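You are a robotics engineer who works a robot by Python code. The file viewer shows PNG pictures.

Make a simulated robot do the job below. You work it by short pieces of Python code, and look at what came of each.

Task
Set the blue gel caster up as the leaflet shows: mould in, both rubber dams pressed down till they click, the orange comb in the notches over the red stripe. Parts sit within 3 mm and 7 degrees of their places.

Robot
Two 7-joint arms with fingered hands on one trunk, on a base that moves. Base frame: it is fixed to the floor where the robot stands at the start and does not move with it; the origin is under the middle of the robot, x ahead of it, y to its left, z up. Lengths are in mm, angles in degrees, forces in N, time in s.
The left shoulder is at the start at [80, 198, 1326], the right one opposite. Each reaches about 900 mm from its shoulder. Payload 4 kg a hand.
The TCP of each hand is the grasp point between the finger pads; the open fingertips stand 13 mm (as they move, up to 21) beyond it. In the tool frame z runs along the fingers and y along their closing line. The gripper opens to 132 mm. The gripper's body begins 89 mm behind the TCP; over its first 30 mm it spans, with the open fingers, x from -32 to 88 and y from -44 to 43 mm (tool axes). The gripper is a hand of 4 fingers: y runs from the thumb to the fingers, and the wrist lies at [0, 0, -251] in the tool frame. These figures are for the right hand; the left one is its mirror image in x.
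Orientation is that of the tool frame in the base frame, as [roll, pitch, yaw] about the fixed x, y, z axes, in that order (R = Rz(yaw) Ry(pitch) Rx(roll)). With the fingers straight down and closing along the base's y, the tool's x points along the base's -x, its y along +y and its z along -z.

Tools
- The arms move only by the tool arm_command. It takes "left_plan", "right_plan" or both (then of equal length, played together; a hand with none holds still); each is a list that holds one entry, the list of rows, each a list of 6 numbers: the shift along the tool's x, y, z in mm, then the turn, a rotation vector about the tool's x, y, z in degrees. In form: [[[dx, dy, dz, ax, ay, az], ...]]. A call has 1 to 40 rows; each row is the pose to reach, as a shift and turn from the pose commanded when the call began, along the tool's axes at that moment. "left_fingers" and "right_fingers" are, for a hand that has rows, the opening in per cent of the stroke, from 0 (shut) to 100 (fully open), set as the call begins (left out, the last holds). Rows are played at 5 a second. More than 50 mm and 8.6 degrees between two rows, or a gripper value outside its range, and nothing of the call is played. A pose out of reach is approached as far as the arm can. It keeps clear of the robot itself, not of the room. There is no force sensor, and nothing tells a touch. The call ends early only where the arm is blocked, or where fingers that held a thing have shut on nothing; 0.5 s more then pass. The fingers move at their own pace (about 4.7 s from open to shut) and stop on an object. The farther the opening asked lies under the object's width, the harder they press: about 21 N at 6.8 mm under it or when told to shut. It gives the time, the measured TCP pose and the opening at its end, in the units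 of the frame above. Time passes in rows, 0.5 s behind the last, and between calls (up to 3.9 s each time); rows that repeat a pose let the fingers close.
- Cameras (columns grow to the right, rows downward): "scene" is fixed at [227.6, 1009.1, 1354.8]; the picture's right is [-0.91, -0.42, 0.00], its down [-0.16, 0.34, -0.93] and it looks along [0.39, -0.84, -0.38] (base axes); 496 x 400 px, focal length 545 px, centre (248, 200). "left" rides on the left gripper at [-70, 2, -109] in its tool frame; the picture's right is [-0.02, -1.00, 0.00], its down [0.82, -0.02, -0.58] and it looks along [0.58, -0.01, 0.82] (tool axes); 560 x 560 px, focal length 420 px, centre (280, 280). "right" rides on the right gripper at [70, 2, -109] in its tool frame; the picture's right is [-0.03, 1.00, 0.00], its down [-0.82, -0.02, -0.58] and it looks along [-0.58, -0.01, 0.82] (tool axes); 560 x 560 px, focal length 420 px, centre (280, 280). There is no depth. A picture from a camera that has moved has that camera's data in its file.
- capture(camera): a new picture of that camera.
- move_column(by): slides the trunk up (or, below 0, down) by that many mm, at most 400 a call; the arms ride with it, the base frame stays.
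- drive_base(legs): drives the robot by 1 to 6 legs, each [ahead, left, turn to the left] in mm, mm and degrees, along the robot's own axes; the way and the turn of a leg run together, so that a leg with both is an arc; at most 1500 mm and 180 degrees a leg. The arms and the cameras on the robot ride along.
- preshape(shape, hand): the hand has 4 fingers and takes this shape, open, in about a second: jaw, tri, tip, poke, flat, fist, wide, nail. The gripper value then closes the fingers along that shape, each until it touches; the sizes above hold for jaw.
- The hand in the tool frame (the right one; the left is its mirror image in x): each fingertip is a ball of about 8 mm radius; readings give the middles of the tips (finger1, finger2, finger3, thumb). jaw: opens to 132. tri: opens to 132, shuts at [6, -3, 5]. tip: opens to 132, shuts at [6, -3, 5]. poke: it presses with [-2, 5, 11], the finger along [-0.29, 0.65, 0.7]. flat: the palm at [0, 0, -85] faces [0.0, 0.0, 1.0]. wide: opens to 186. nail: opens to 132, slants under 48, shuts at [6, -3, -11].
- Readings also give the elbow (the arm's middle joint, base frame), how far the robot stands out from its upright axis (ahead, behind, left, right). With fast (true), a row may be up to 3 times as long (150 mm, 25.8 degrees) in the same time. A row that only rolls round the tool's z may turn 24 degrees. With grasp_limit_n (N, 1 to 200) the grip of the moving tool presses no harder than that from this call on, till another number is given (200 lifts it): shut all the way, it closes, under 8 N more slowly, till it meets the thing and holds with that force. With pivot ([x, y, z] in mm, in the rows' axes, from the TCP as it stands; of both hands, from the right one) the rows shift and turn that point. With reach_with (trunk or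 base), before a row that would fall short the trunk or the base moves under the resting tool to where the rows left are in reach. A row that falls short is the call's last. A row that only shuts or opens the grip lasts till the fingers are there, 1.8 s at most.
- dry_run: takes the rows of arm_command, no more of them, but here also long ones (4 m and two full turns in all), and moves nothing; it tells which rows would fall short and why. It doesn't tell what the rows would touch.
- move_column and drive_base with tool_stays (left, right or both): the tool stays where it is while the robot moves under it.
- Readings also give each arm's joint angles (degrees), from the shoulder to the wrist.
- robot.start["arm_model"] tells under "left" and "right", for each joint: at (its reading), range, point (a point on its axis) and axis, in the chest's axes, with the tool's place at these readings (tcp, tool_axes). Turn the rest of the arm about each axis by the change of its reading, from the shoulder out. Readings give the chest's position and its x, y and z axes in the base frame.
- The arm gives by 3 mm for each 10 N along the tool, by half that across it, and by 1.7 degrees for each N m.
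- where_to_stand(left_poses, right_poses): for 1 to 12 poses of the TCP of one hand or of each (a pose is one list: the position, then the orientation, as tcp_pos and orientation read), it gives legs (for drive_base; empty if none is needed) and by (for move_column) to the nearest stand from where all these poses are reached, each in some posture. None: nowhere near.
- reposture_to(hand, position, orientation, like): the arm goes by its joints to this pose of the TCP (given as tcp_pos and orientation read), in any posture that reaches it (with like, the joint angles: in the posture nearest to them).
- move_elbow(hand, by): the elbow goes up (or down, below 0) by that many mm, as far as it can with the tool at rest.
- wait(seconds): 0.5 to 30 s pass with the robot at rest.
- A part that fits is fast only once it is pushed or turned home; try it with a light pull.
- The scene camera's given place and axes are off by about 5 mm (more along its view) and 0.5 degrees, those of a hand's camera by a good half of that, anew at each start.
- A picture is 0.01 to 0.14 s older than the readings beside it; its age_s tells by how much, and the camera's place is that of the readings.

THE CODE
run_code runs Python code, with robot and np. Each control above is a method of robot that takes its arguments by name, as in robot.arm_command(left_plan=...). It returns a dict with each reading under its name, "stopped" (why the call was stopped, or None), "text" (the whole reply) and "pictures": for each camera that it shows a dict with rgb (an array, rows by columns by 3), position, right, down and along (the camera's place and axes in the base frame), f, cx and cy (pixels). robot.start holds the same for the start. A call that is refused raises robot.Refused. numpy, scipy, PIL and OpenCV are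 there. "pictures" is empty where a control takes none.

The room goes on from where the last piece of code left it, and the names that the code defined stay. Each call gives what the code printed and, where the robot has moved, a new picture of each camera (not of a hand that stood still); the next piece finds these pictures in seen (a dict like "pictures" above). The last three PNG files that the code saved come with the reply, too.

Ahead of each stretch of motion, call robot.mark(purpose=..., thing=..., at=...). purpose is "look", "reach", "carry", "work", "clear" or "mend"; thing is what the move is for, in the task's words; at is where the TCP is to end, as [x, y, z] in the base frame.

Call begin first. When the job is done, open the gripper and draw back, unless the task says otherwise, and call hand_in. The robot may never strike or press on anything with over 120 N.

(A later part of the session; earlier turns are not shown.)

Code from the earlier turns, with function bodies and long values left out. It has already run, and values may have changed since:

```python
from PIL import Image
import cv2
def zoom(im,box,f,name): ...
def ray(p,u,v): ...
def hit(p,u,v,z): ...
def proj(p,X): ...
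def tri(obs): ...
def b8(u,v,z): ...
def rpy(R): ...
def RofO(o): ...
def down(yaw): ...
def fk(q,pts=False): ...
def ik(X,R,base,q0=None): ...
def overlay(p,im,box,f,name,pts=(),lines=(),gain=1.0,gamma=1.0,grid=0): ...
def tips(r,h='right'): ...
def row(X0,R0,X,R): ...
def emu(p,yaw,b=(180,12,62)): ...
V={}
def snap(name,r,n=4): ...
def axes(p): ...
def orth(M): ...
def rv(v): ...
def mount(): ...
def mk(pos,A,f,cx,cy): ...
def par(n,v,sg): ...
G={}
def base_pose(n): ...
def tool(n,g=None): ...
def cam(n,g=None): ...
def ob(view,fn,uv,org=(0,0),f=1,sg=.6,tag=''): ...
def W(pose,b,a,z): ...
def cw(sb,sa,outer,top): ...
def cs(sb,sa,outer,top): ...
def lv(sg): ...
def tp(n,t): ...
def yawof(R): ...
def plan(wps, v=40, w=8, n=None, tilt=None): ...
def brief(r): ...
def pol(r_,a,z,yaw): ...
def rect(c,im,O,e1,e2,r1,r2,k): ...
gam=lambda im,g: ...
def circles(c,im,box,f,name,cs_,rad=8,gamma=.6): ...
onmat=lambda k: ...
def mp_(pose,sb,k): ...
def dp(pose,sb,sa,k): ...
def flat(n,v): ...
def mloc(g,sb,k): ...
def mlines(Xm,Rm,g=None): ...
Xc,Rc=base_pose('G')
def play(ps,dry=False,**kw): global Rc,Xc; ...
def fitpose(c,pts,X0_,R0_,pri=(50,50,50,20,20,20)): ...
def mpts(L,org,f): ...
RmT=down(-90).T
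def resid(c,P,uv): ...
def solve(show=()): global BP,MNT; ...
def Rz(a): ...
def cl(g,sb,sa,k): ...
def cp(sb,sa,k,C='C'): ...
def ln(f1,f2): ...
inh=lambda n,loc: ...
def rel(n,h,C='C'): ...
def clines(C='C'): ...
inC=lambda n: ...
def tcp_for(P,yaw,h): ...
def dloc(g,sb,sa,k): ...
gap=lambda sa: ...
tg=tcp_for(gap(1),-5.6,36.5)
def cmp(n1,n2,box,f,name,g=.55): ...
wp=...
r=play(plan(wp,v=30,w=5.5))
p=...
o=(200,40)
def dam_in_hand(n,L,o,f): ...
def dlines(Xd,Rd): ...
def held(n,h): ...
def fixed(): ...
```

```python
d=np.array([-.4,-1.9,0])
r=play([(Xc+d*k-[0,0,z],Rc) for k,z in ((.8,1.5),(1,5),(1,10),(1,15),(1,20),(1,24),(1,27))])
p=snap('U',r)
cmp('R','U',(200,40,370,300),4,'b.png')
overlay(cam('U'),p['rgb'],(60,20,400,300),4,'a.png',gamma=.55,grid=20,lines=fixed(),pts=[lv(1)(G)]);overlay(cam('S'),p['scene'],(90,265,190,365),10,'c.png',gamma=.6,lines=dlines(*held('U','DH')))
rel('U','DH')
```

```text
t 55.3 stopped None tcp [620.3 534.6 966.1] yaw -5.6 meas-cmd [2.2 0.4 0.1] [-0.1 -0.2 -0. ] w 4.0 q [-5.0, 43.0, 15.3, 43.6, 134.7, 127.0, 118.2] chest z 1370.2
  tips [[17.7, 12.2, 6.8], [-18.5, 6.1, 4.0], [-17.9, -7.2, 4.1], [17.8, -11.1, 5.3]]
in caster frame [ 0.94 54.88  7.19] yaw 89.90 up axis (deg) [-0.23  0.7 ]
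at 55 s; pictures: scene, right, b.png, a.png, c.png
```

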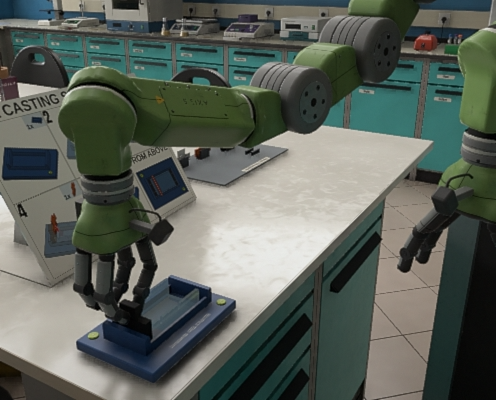

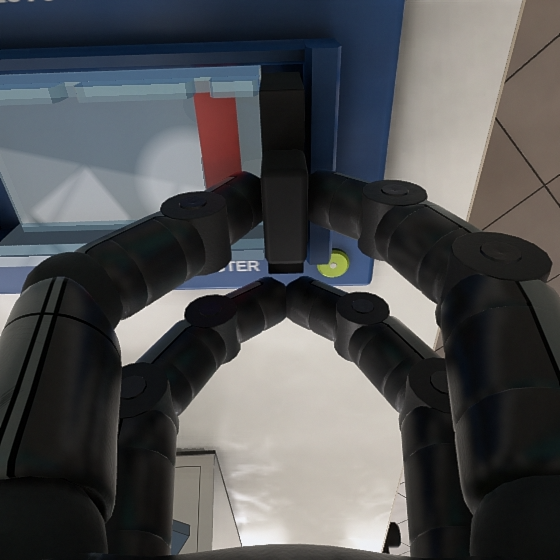

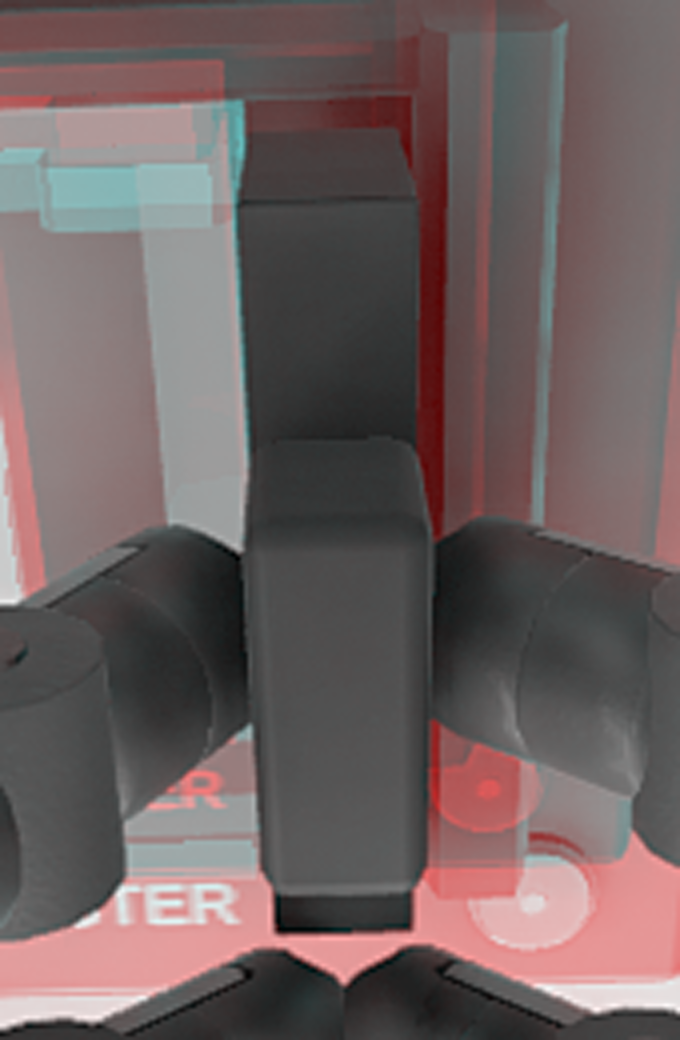

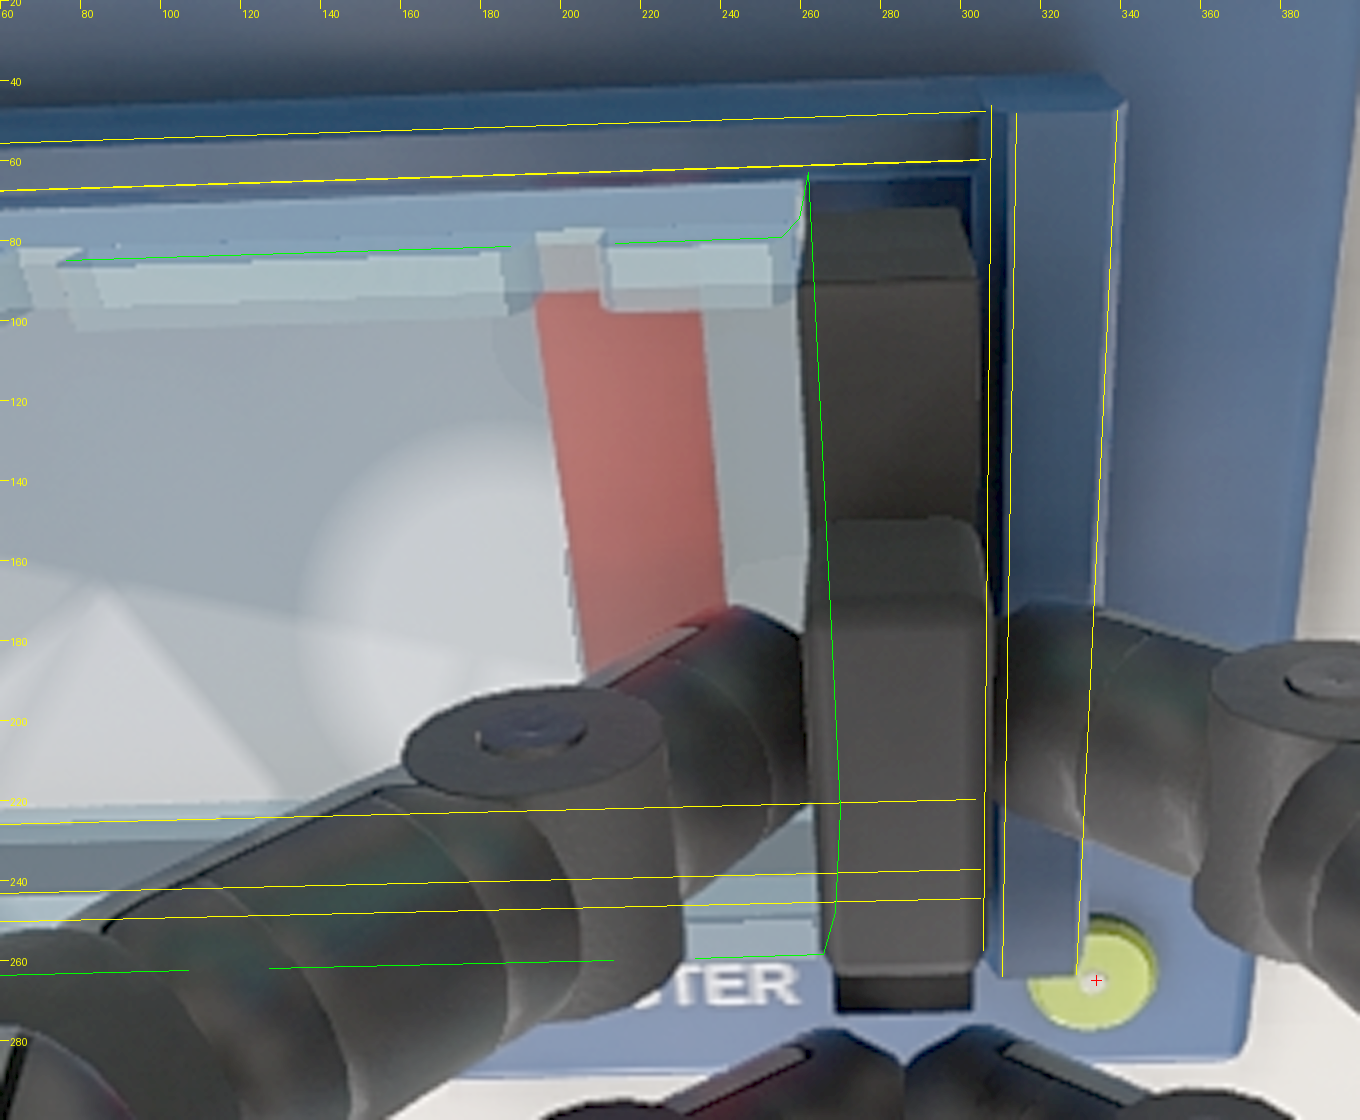

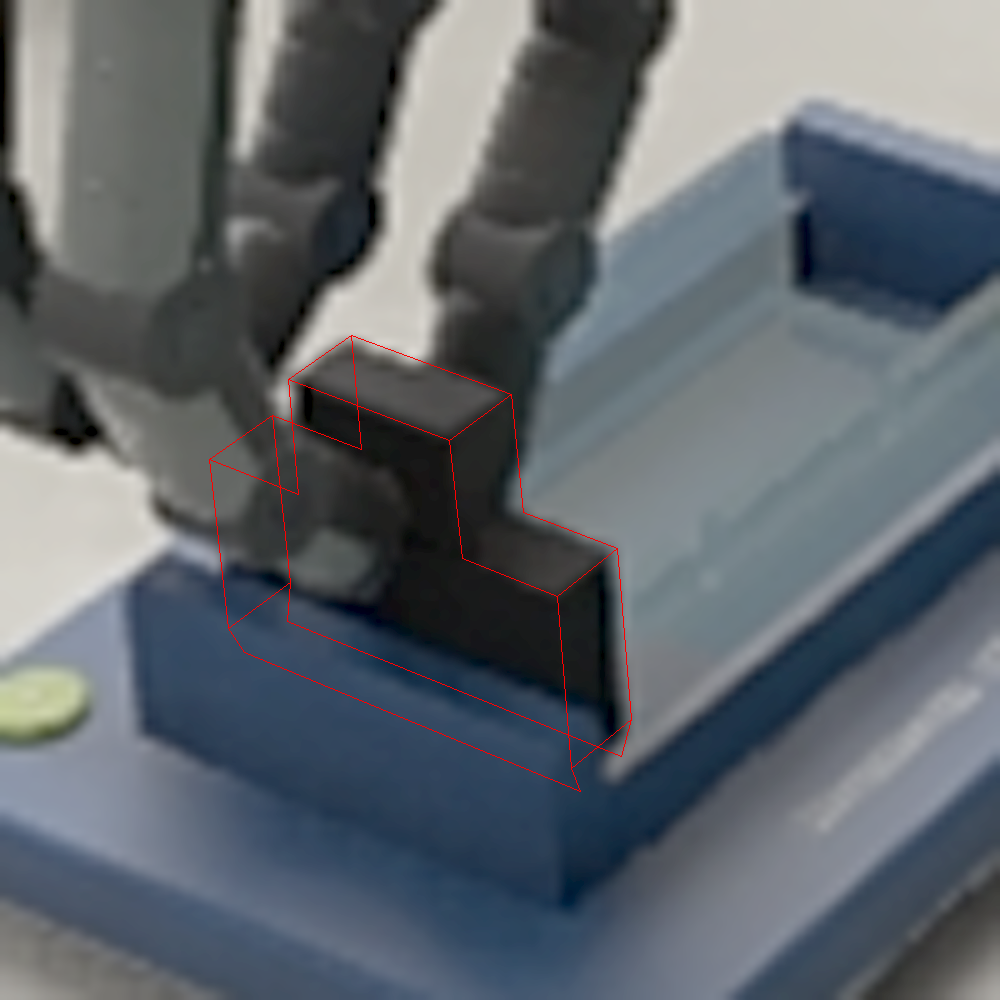

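```python
robot.mark(purpose='work',thing='rubber dam',at=[619.5,535.5,957])
d=np.array([-.2,.4,0])
r=play([(Xc+d-[0,0,z],Rc) for z in (1,2.5,4.5,6.5,8.5,10)],right_fingers=0,grasp_limit_n=20)
p=snap('W',r)
cmp('U','W',(200,40,370,300),4,'b.png')
overlay(cam('W'),p['rgb'],(60,20,400,300),4,'a.png',gamma=.55,grid=20,lines=fixed(),pts=[lv(1)(G)])
seat=lambda sa:(W(G['C'],0,sa*56.5,0),Rz(G['C'][3]+90))
overlay(cam('S'),p['scene'],(90,265,190,365),10,'c.png',gamma=.6,lines=dlines(*seat(1)))
rel('W','DH')
```

```text
t 56.8 stopped None tcp [619.2 535.5 958.3] yaw -5.8 meas-cmd [1.3 0.9 2.3] [-0.3 -0.1  0.2] w 3.7 q [-5.0, 43.3, 14.1, 43.4, 136.1, 125.2, 119.4] chest z 1371.4
  tips [[18.5, 11.2, 5.2], [-17.9, 5.1, 3.2], [-17.7, -5.5, 4.1], [17.4, -9.9, 5.8]]
in caster frame [-0.27 55.76 -0.1 ] yaw 89.79 up axis (deg) [-0.11  0.51]
at 57 s; pictures: scene, right, b.png, a.png, c.png
```

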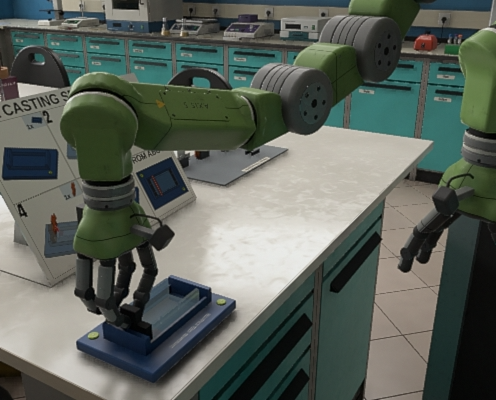

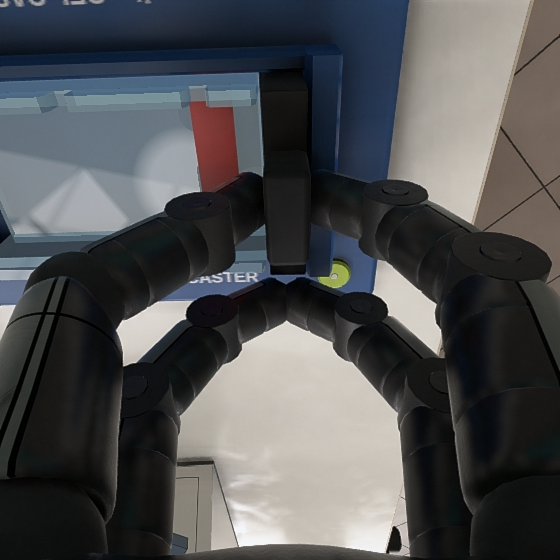

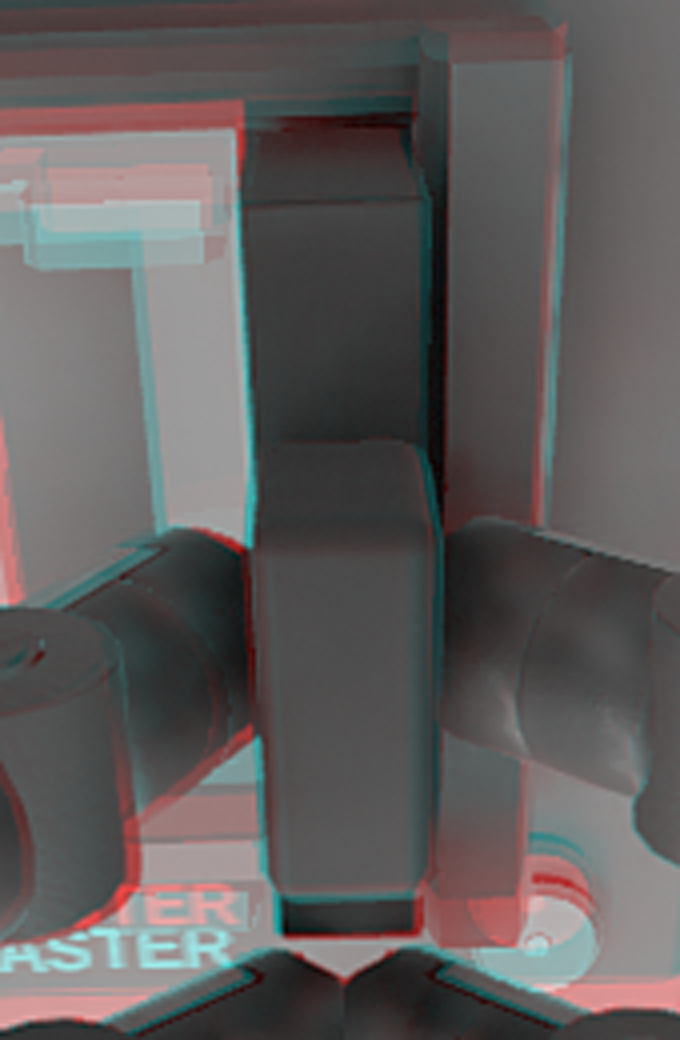

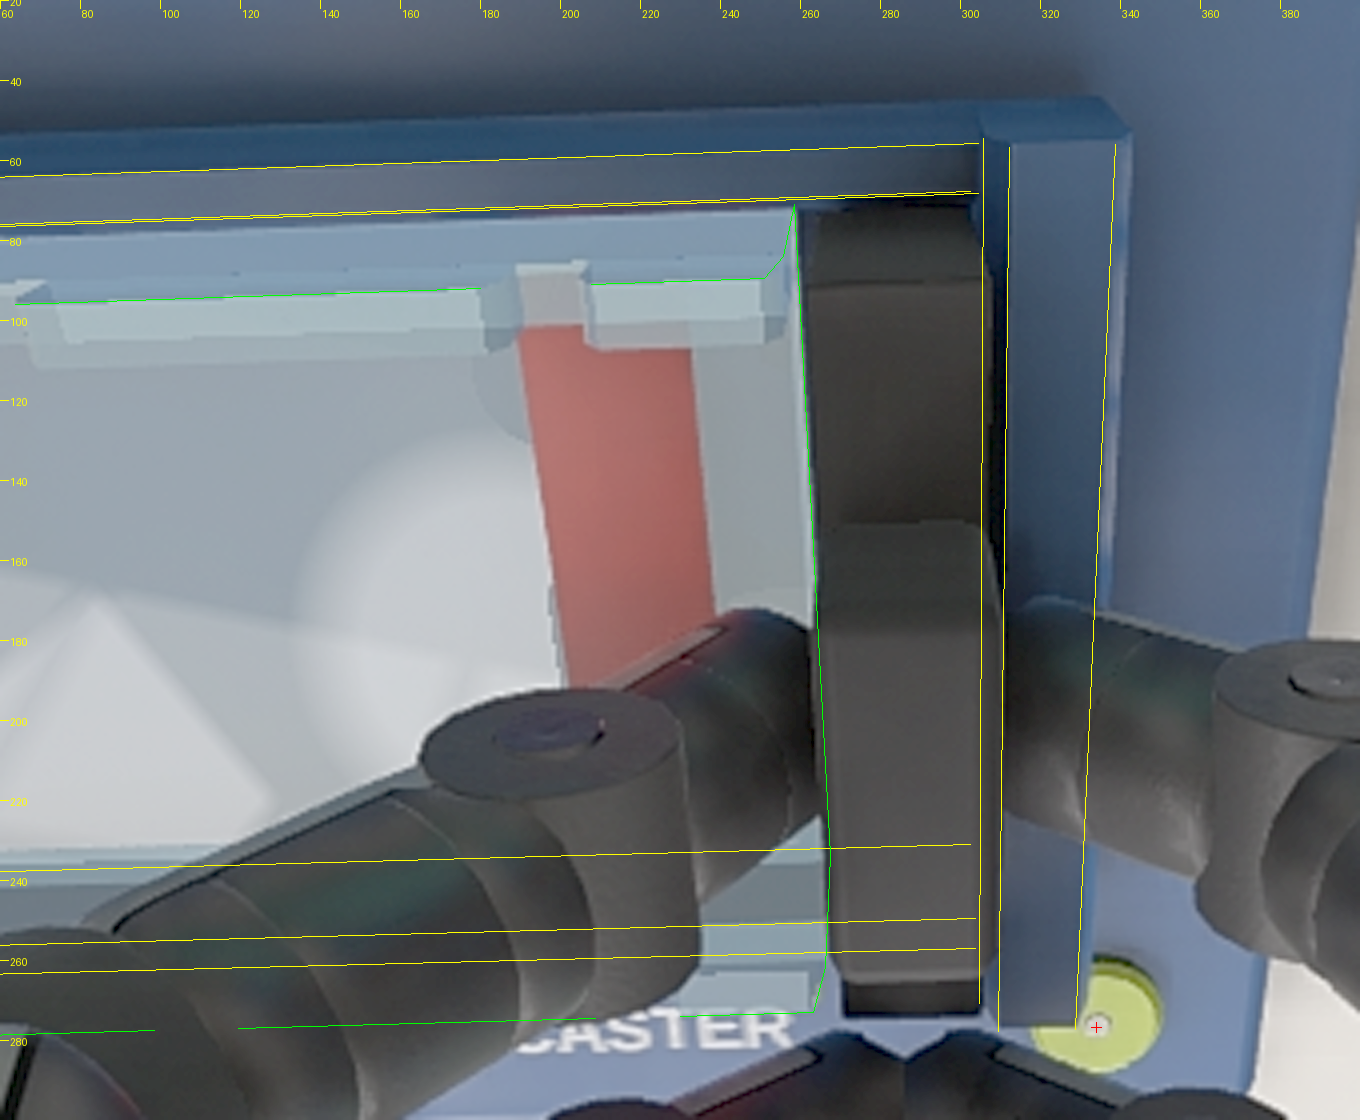

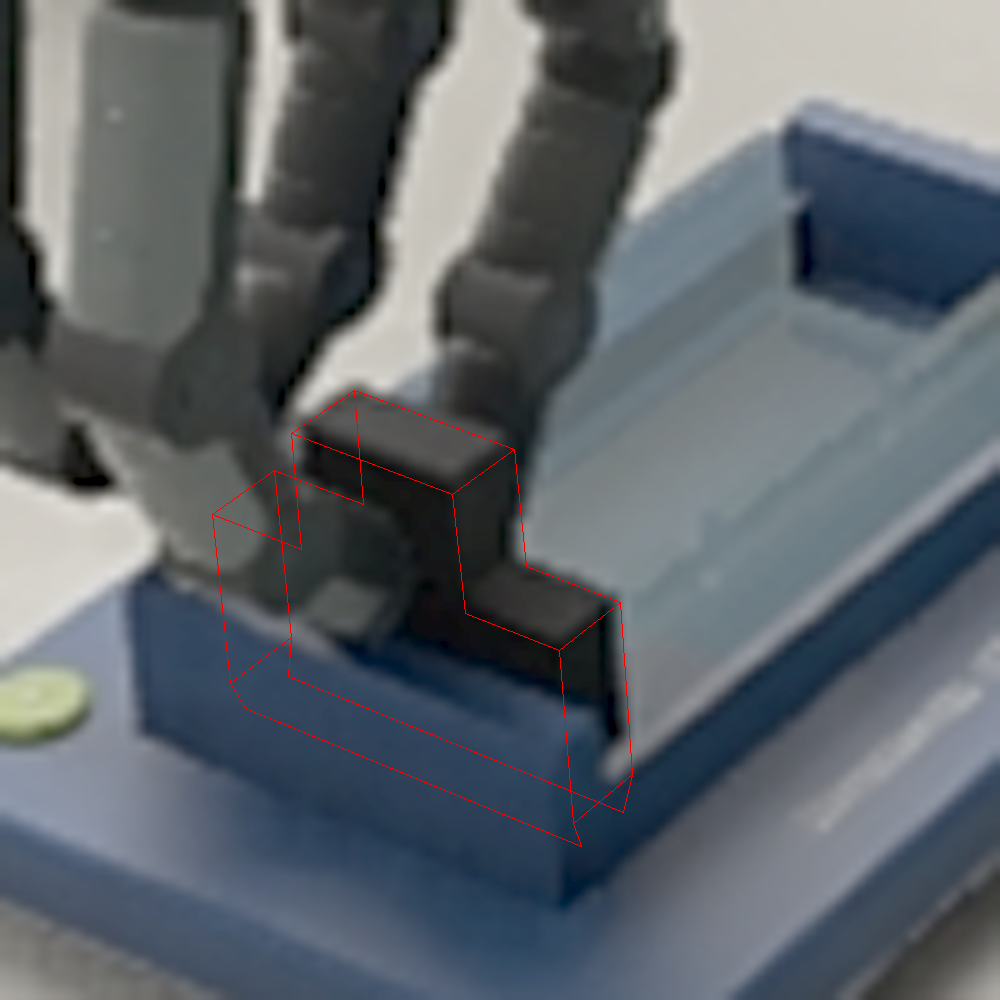

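```python
r=play([(Xc-[0,0,z],Rc) for z in (2,4,5)])
p=snap('X',r)
cmp('W','X',(160,30,370,300),4,'b.png')
def cmps(n1,n2,box,f,name,g=.55):
    x0,y0,x1,y1=box;a=gam(V[n1]['scene'],g)[y0:y1,x0:x1].mean(2);b=gam(V[n2]['scene'],g)[y0:y1,x0:x1].mean(2)
    Image.fromarray(cv2.resize(np.dstack([a,b,b]).astype(np.uint8),None,fx=f,fy=f,interpolation=cv2.INTER_CUBIC)).save(name)
cmps('W','X',(65,255,250,390),6,'c.png')
rel('X','DH')
```

```text
t 57.5 stopped None tcp [619.  534.2 956.8] yaw -5.8 meas-cmd [ 1.1 -0.4  5.8] [-0.5 -0.   0.2] w 3.8 q [-5.0, 43.8, 13.5, 43.2, 136.7, 124.4, 119.8] chest z 1371.5
  tips [[17.9, 10.7, 4.8], [-17.9, 5.1, 3.2], [-17.7, -5.5, 4.1], [17.4, -9.9, 5.8]]
in caster frame [ 0.54 55.88 -1.17] yaw 89.84 up axis (deg) [-0.04  0.32]
at 58 s; pictures: scene, b.png, c.png
```

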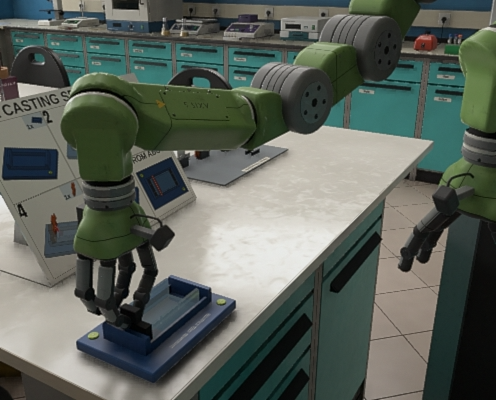

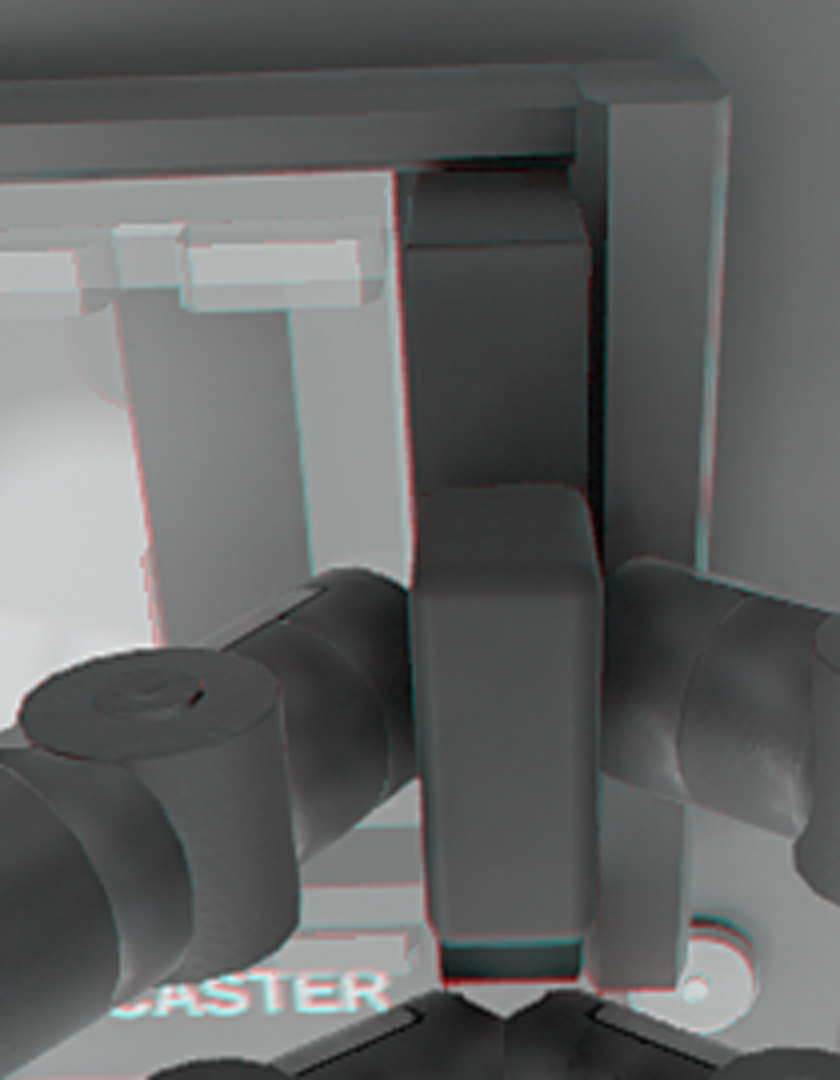

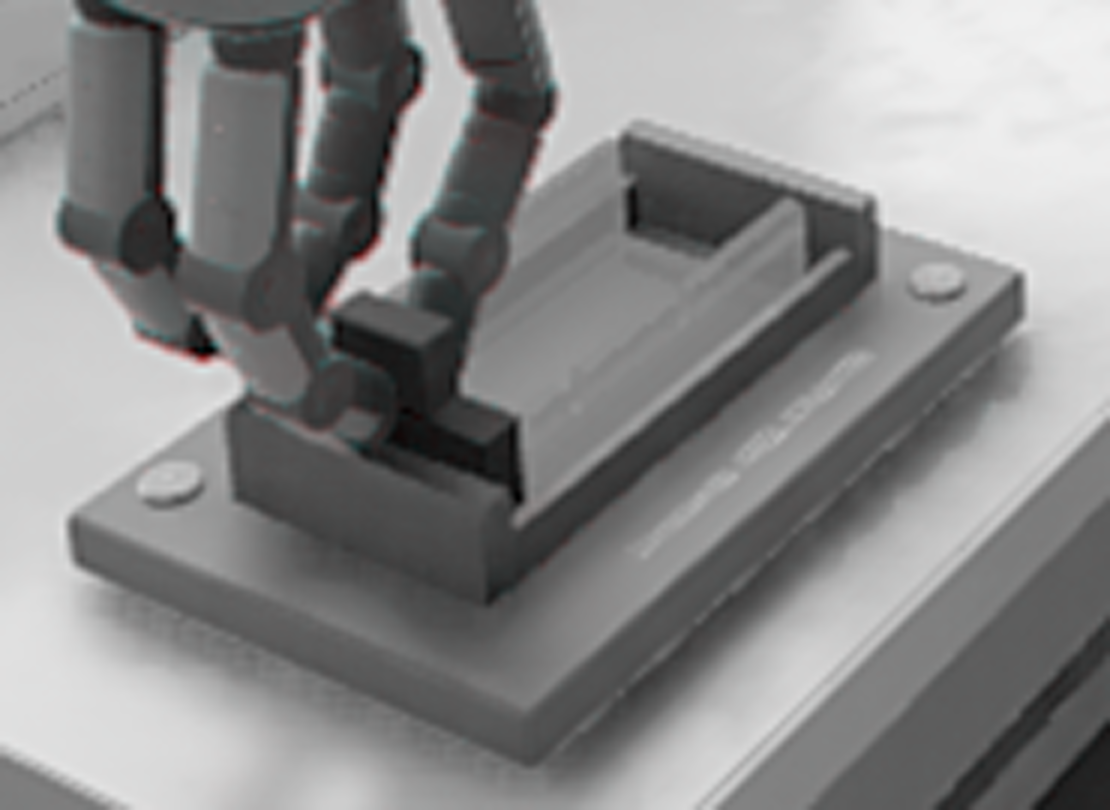

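```python
r=play([(Xc+[0,0,z],Rc) for z in (4,7.5,9.3,10.3)])
p=snap('Y',r)
cmp('W','Y',(160,30,370,300),4,'b.png')
cmps('W','Y',(65,255,250,390),6,'c.png')
rel('Y','DH')
```

```text
t 58.5 stopped None tcp [618.9 534.  959.9] yaw -5.8 meas-cmd [ 1.  -0.6 -1.4] [-0.1 -0.3  0.2] w 3.9 q [-5.1, 43.0, 14.6, 43.6, 135.4, 125.9, 119.0] chest z 1370.9
  tips [[18.4, 11.7, 4.6], [-17.9, 5.1, 3.2], [-17.7, -5.5, 4.1], [17.4, -9.9, 5.8]]
in caster frame [ 0.21 54.89  0.4 ] yaw 89.82 up axis (deg) [-0.28  0.69]
at 59 s; pictures: scene, b.png, c.png
```

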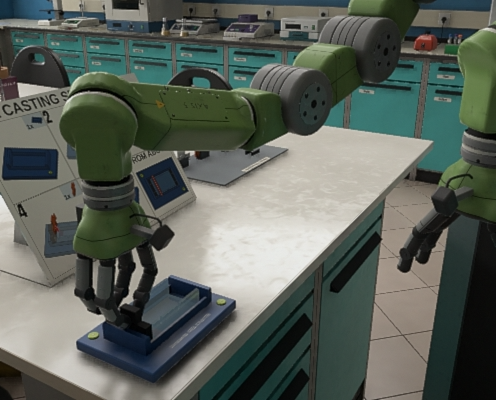

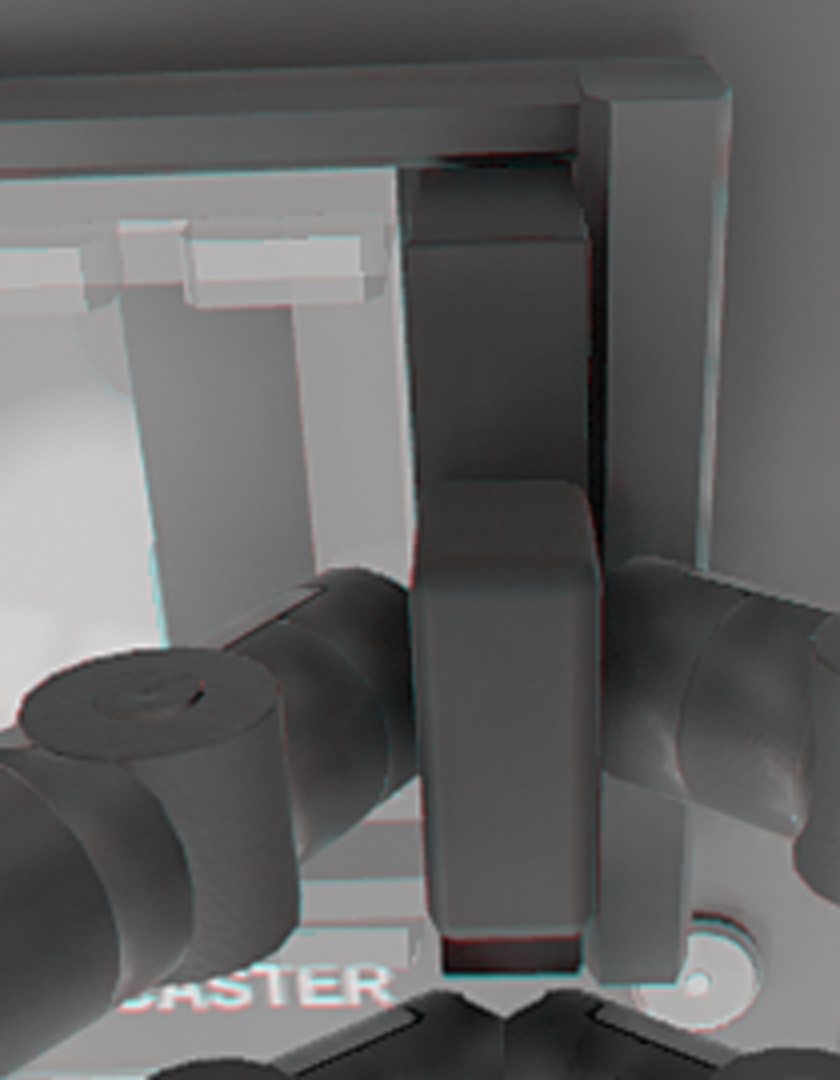

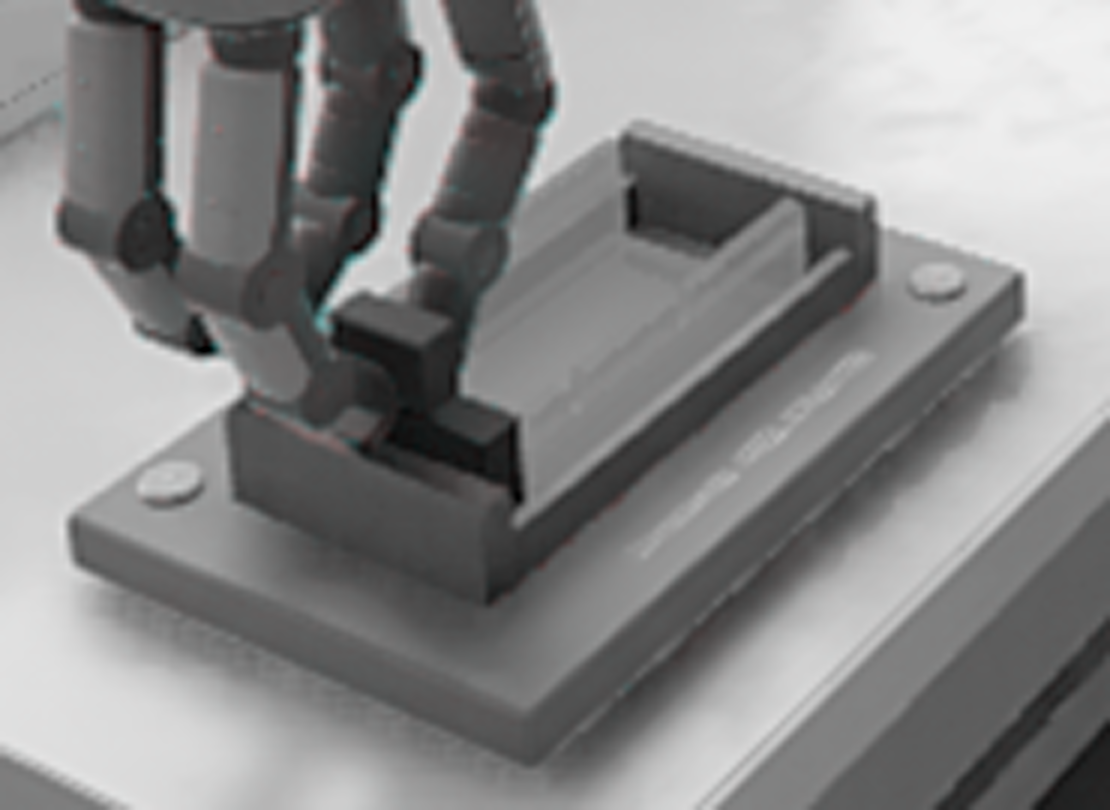

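```python
def shift(a,b,box,init=(0,0)):
    x0,y0,x1,y1=box;A=gam(a,.6).mean(2).astype(np.float32);B=gam(b,.6).mean(2).astype(np.float32)
    M=np.float32([[1,0,x0+init[0]],[0,1,y0+init[1]]])
    cc,M=cv2.findTransformECC(A[y0:y1,x0:x1],B,M,cv2.MOTION_TRANSLATION,(3,100,1e-6),None,1)
    return (M[:,2]-[x0,y0]).round(2),round(cc,3)
hb=(74,178,128,232)
Sc=cam('S');print('px/mm',proj(Sc,[618,560,1100])-proj(Sc,[618,560,1101]))
print('R->U (27 mm cmd)',shift(V['U']['scene'],V['R']['scene'],hb,(0,-22)))
for n in 'WXY': print(n,'hand',shift(V['U']['scene'],V[n]['scene'],hb,(0,5)),'dam',shift(V['W']['scene'],V[n]['scene'],(135,318,156,334)),'caster',shift(V['W']['scene'],V[n]['scene'],(72,325,104,355)))
```

```text
px/mm [0.08750879 0.80130754]
R->U (27 mm cmd) (array([ -4.37, -20.91]), 0.933)
W hand (array([1.09, 5.35]), 0.966) dam (array([0., 0.]), 1.0) caster (array([0., 0.]), 1.0)
X hand (array([1.33, 5.69]), 0.963) dam (array([-0.01,  0.05]), 0.999) caster (array([0., 0.]), 1.0)
Y hand (array([0.84, 5.37]), 0.966) dam (array([-0.01,  0.07]), 0.999) caster (array([ 0.01, -0.01]), 1.0)
at 59 s; pictures: none, as the robot has not moved
```

```python
robot.mark(purpose='clear',thing='rubber dam',at=[618,535,995])
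r=play([(Xc+[0,0,z],Rc) for z in (-1.5,-1,0,3,10,22,34)],right_fingers=24)
p=snap('Z',r)
overlay(cam('Z'),p['rgb'],(0,10,380,290),3.6,'b.png',gamma=.55,grid=20,lines=dlines(*seat(1)),pts=[lv(1)(G)])
print('dam moved',shift(V['W']['scene'],p['scene'],(141,318,156,334)))
t=tcp_for(onmat('D2')(G),-95.2,36.7)
robot.mark(purpose='reach',thing='rubber dam',at=[float(a) for a in t])
t=t-[1.7,-.4,1.2]
wp=[[665,320,1010,-20],pol(354,22,1010,-42),pol(354,-2,1008,-58),[810,-190,1002,-85],[t[0]-3,t[1]+5,985,-95.2],[t[0],t[1],972,-95.2],[*t,-95.2]]
r=play(plan(wp,v=42,w=7.5))
if r:
    p=snap('a',r);print(base_pose('a')[0]);overlay(cam('a'),p['rgb'],(200,50,370,310),5.5,'a.png',gamma=.55,grid=20)
```

```text
t 60.3 stopped None tcp [618.5 533.5 995.6] yaw -5.9 meas-cmd [ 0.6 -1.1  0.3] [-0.2 -0.2  0.3] w 31.8 q [-5.0, 42.1, 19.7, 44.1, 130.4, 133.8, 113.8] chest z 1370.2
  tips [[18.4, 23.0, 5.9], [-17.9, 23.9, 5.2], [-17.9, -24.4, 5.0], [18.5, -24.5, 5.0]]
dam moved (array([0.09, 0.06]), 0.994)
t 65.9 stopped None tcp [ 888.2 -326.   951.6] yaw -95.1 meas-cmd [ 2.3 -0.   1.6] [-0.2 -0.1 -0.1] w 31.8 q [95.5, 45.0, 11.1, 43.6, 137.2, 123.5, 109.1] chest z 1371.2
  tips [[18.4, 23.0, 5.9], [-17.9, 23.9, 5.2], [-17.9, -24.4, 5.0], [18.5, -24.5, 5.0]]
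[ 887.88598934 -326.08542155  951.51778305]
at 66 s; pictures: scene, right, b.png, a.png
```

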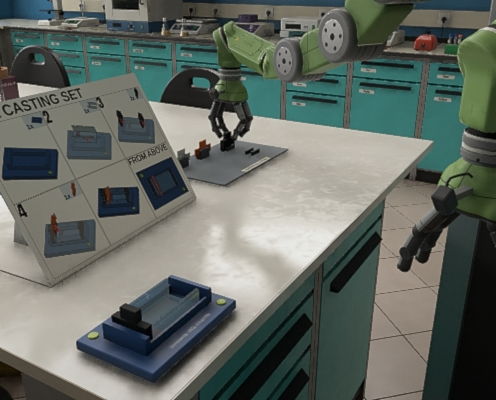

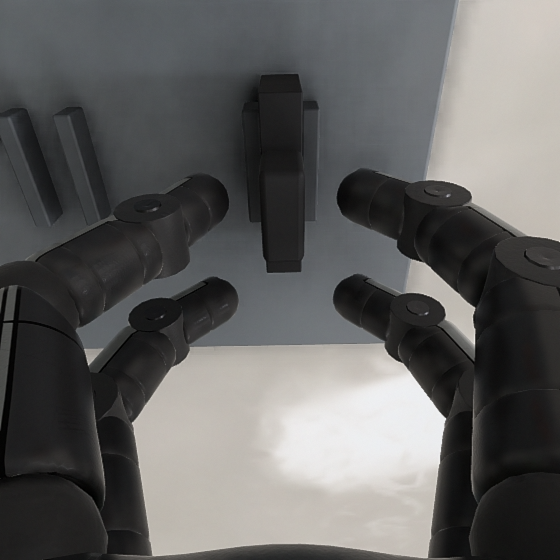

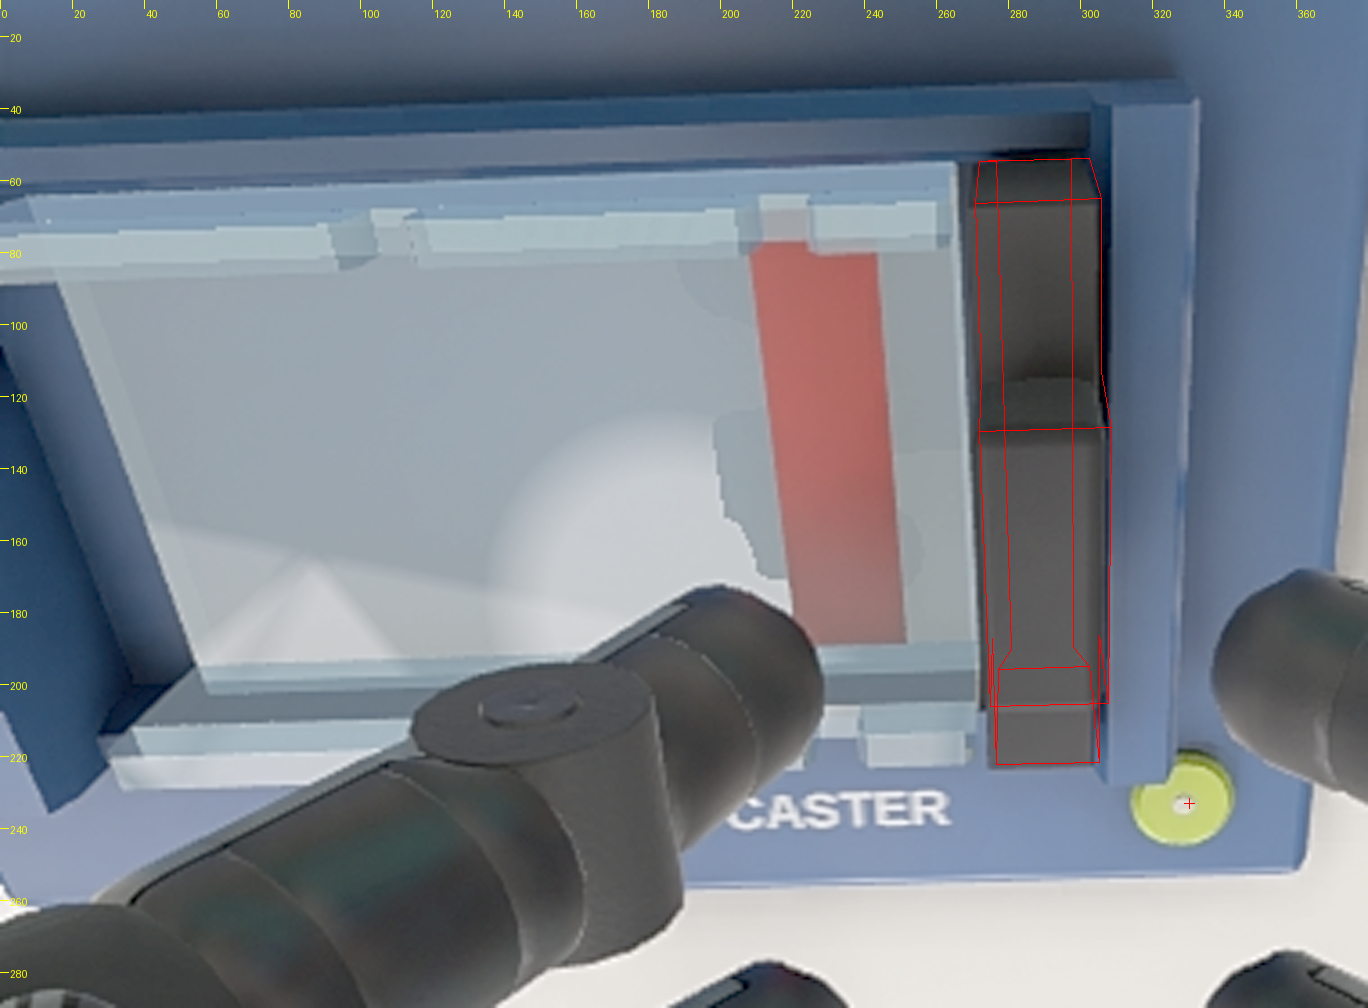

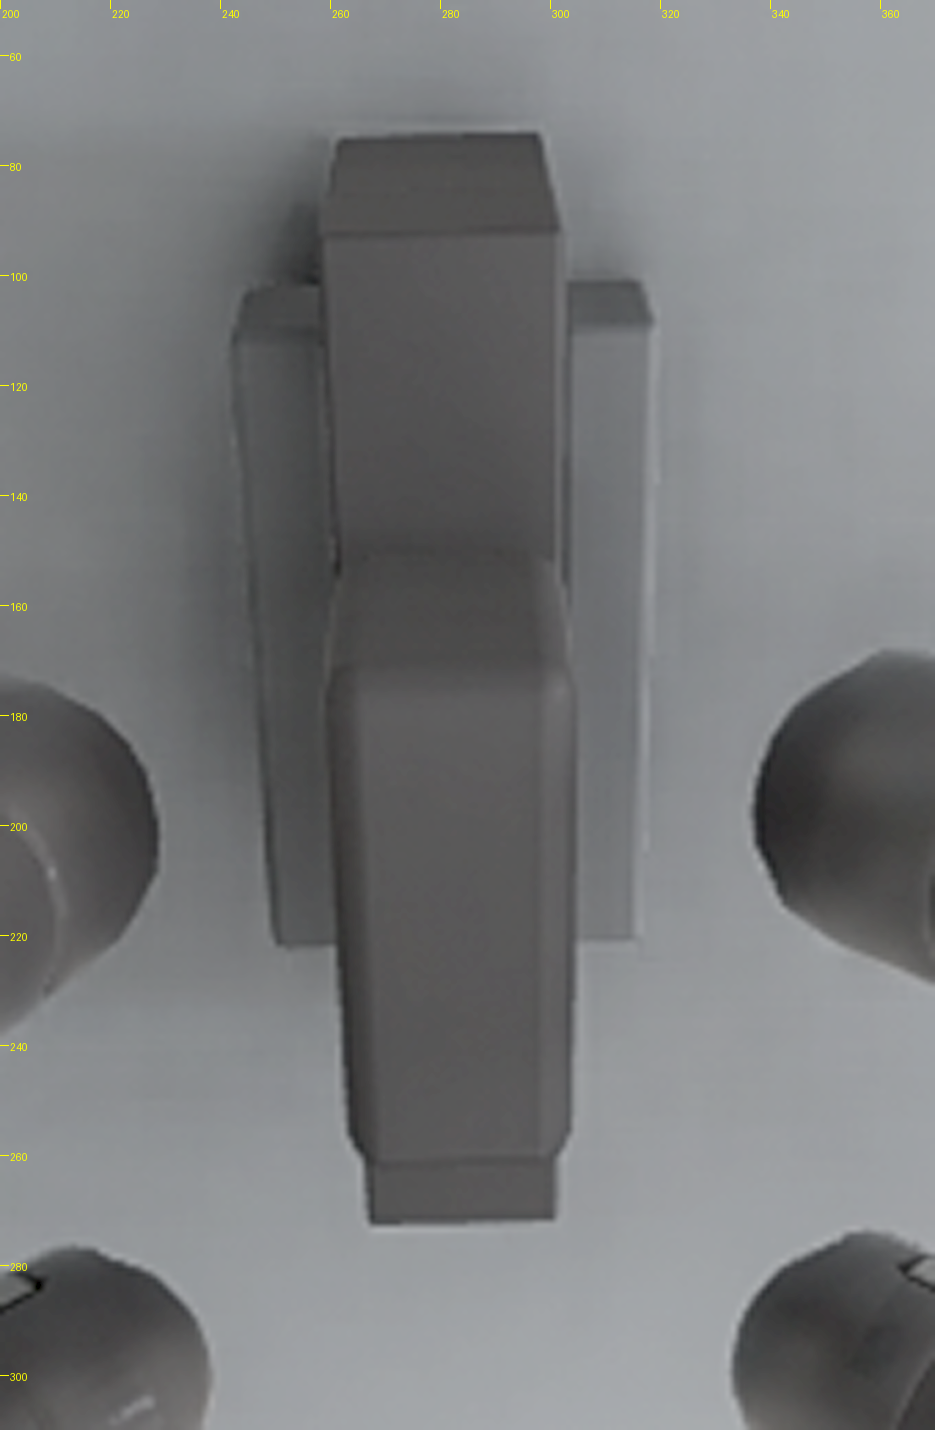

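```python
T_=(Xc+Rc@[-1.0,-.4,.7],Rc)
r=play([T_]*2,right_fingers=0,grasp_limit_n=7)
p=snap('b',r)
tg=tcp_for(W(G['C'],0,-56.9,0),-5.6,36.5)
robot.mark(purpose='carry',thing='rubber dam',at=[float(a) for a in tg])
r=play([(Xc+[0,0,z],Rc) for z in (3,8,15,23)])
p=snap('c',r)
sft=shift(V['b']['rgb'],V['c']['rgb'],(255,170,312,272));print('in hand shift',sft)
tp_=np.array(r['right_fingertips'])
if not r['stopped'] and np.abs(sft[0]).max()<2 and tp_[0,1]-tp_[3,1]>19:
    wp=[[862,-290,1000,-90],[800,-170,1012,-78],pol(354,-2,1015,-58),pol(356,22,1015,-42),[672,280,1011,-22],[tg[0]+2,tg[1]-15,1002,-6],[tg[0]-1,tg[1],994,-5.6]]
    r=play(plan(wp,v=30,w=5.5))
    if r:
        p=snap('d',r);overlay(cam('d'),p['rgb'],(200,20,460,290),5,'a.png',gamma=.55,grid=20)
```

```text
t 67.5 stopped None tcp [ 885.8 -325.7  949.3] yaw -95.1 meas-cmd [0.4 1.2 0. ] [-0.1 -0.1 -0.1] w 6.5 q [95.6, 44.3, 11.5, 44.1, 136.9, 123.9, 108.8] chest z 1371.2
  tips [[17.7, 13.9, 5.1], [-17.9, 8.6, 6.4], [-17.7, -5.4, 6.1], [19.9, -14.0, 4.9]]
t 68.7 stopped None tcp [ 885.9 -324.7  973.2] yaw -95.1 meas-cmd [0.5 2.2 0.9] [-0.2 -0.1 -0.1] w 5.6 q [95.6, 43.5, 14.7, 44.9, 133.7, 129.2, 105.5] chest z 1371.2
  tips [[17.2, 12.9, 3.5], [-18.0, 6.6, 5.2], [-17.6, -5.4, 5.3], [18.7, -10.6, 5.5]]
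in hand shift (array([3.48, 1.2 ]), 0.884)
at 69 s; pictures: scene, right
```

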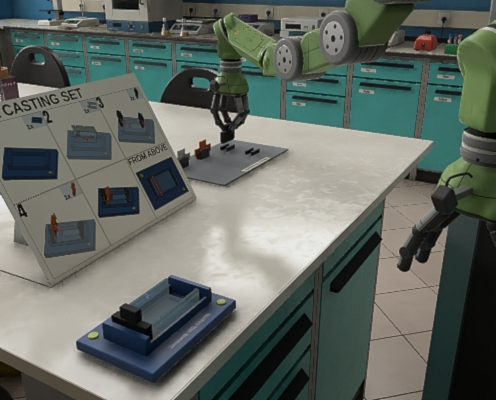

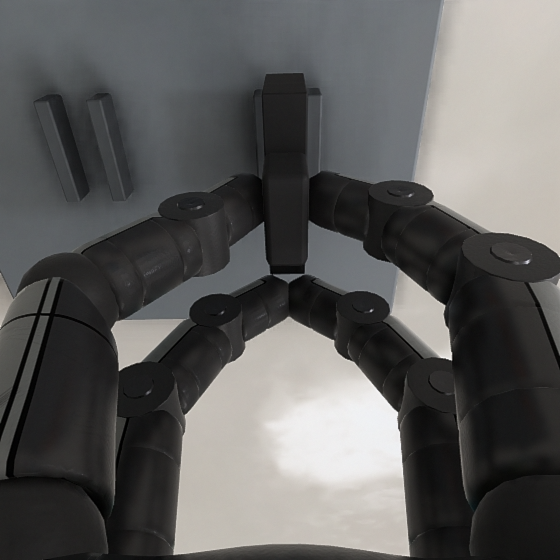

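```python
wp=[[862,-290,1000,-90],[800,-170,1012,-78],pol(354,-2,1015,-58),pol(356,22,1015,-42),[672,280,1011,-22],[tg[0]+2,tg[1]-15,1002,-6],[tg[0]-1,tg[1]-1.5,994,-5.6]]
r=play(plan(wp,v=30,w=5.5))
if r:
    p=snap('d',r);overlay(cam('d'),p['rgb'],(200,20,460,290),5,'a.png',gamma=.55,grid=20);overlay(cam('d'),p['rgb'],(360,10,560,280),5,'b.png',gamma=.55,grid=20)
```

```text
t 75.2 stopped None tcp [606.1 424.1 994.3] yaw -5.8 meas-cmd [-0.4  2.3  0.3] [0.1 0.1 0.2] w 5.6 q [-1.3, 8.9, 49.0, 58.1, 112.5, 156.6, 92.1] chest z 1370.7
  tips [[17.2, 12.9, 3.5], [-18.0, 6.6, 5.2], [-17.6, -5.4, 5.3], [18.7, -10.6, 5.5]]
at 75 s; pictures: scene, right, a.png, b.png
```

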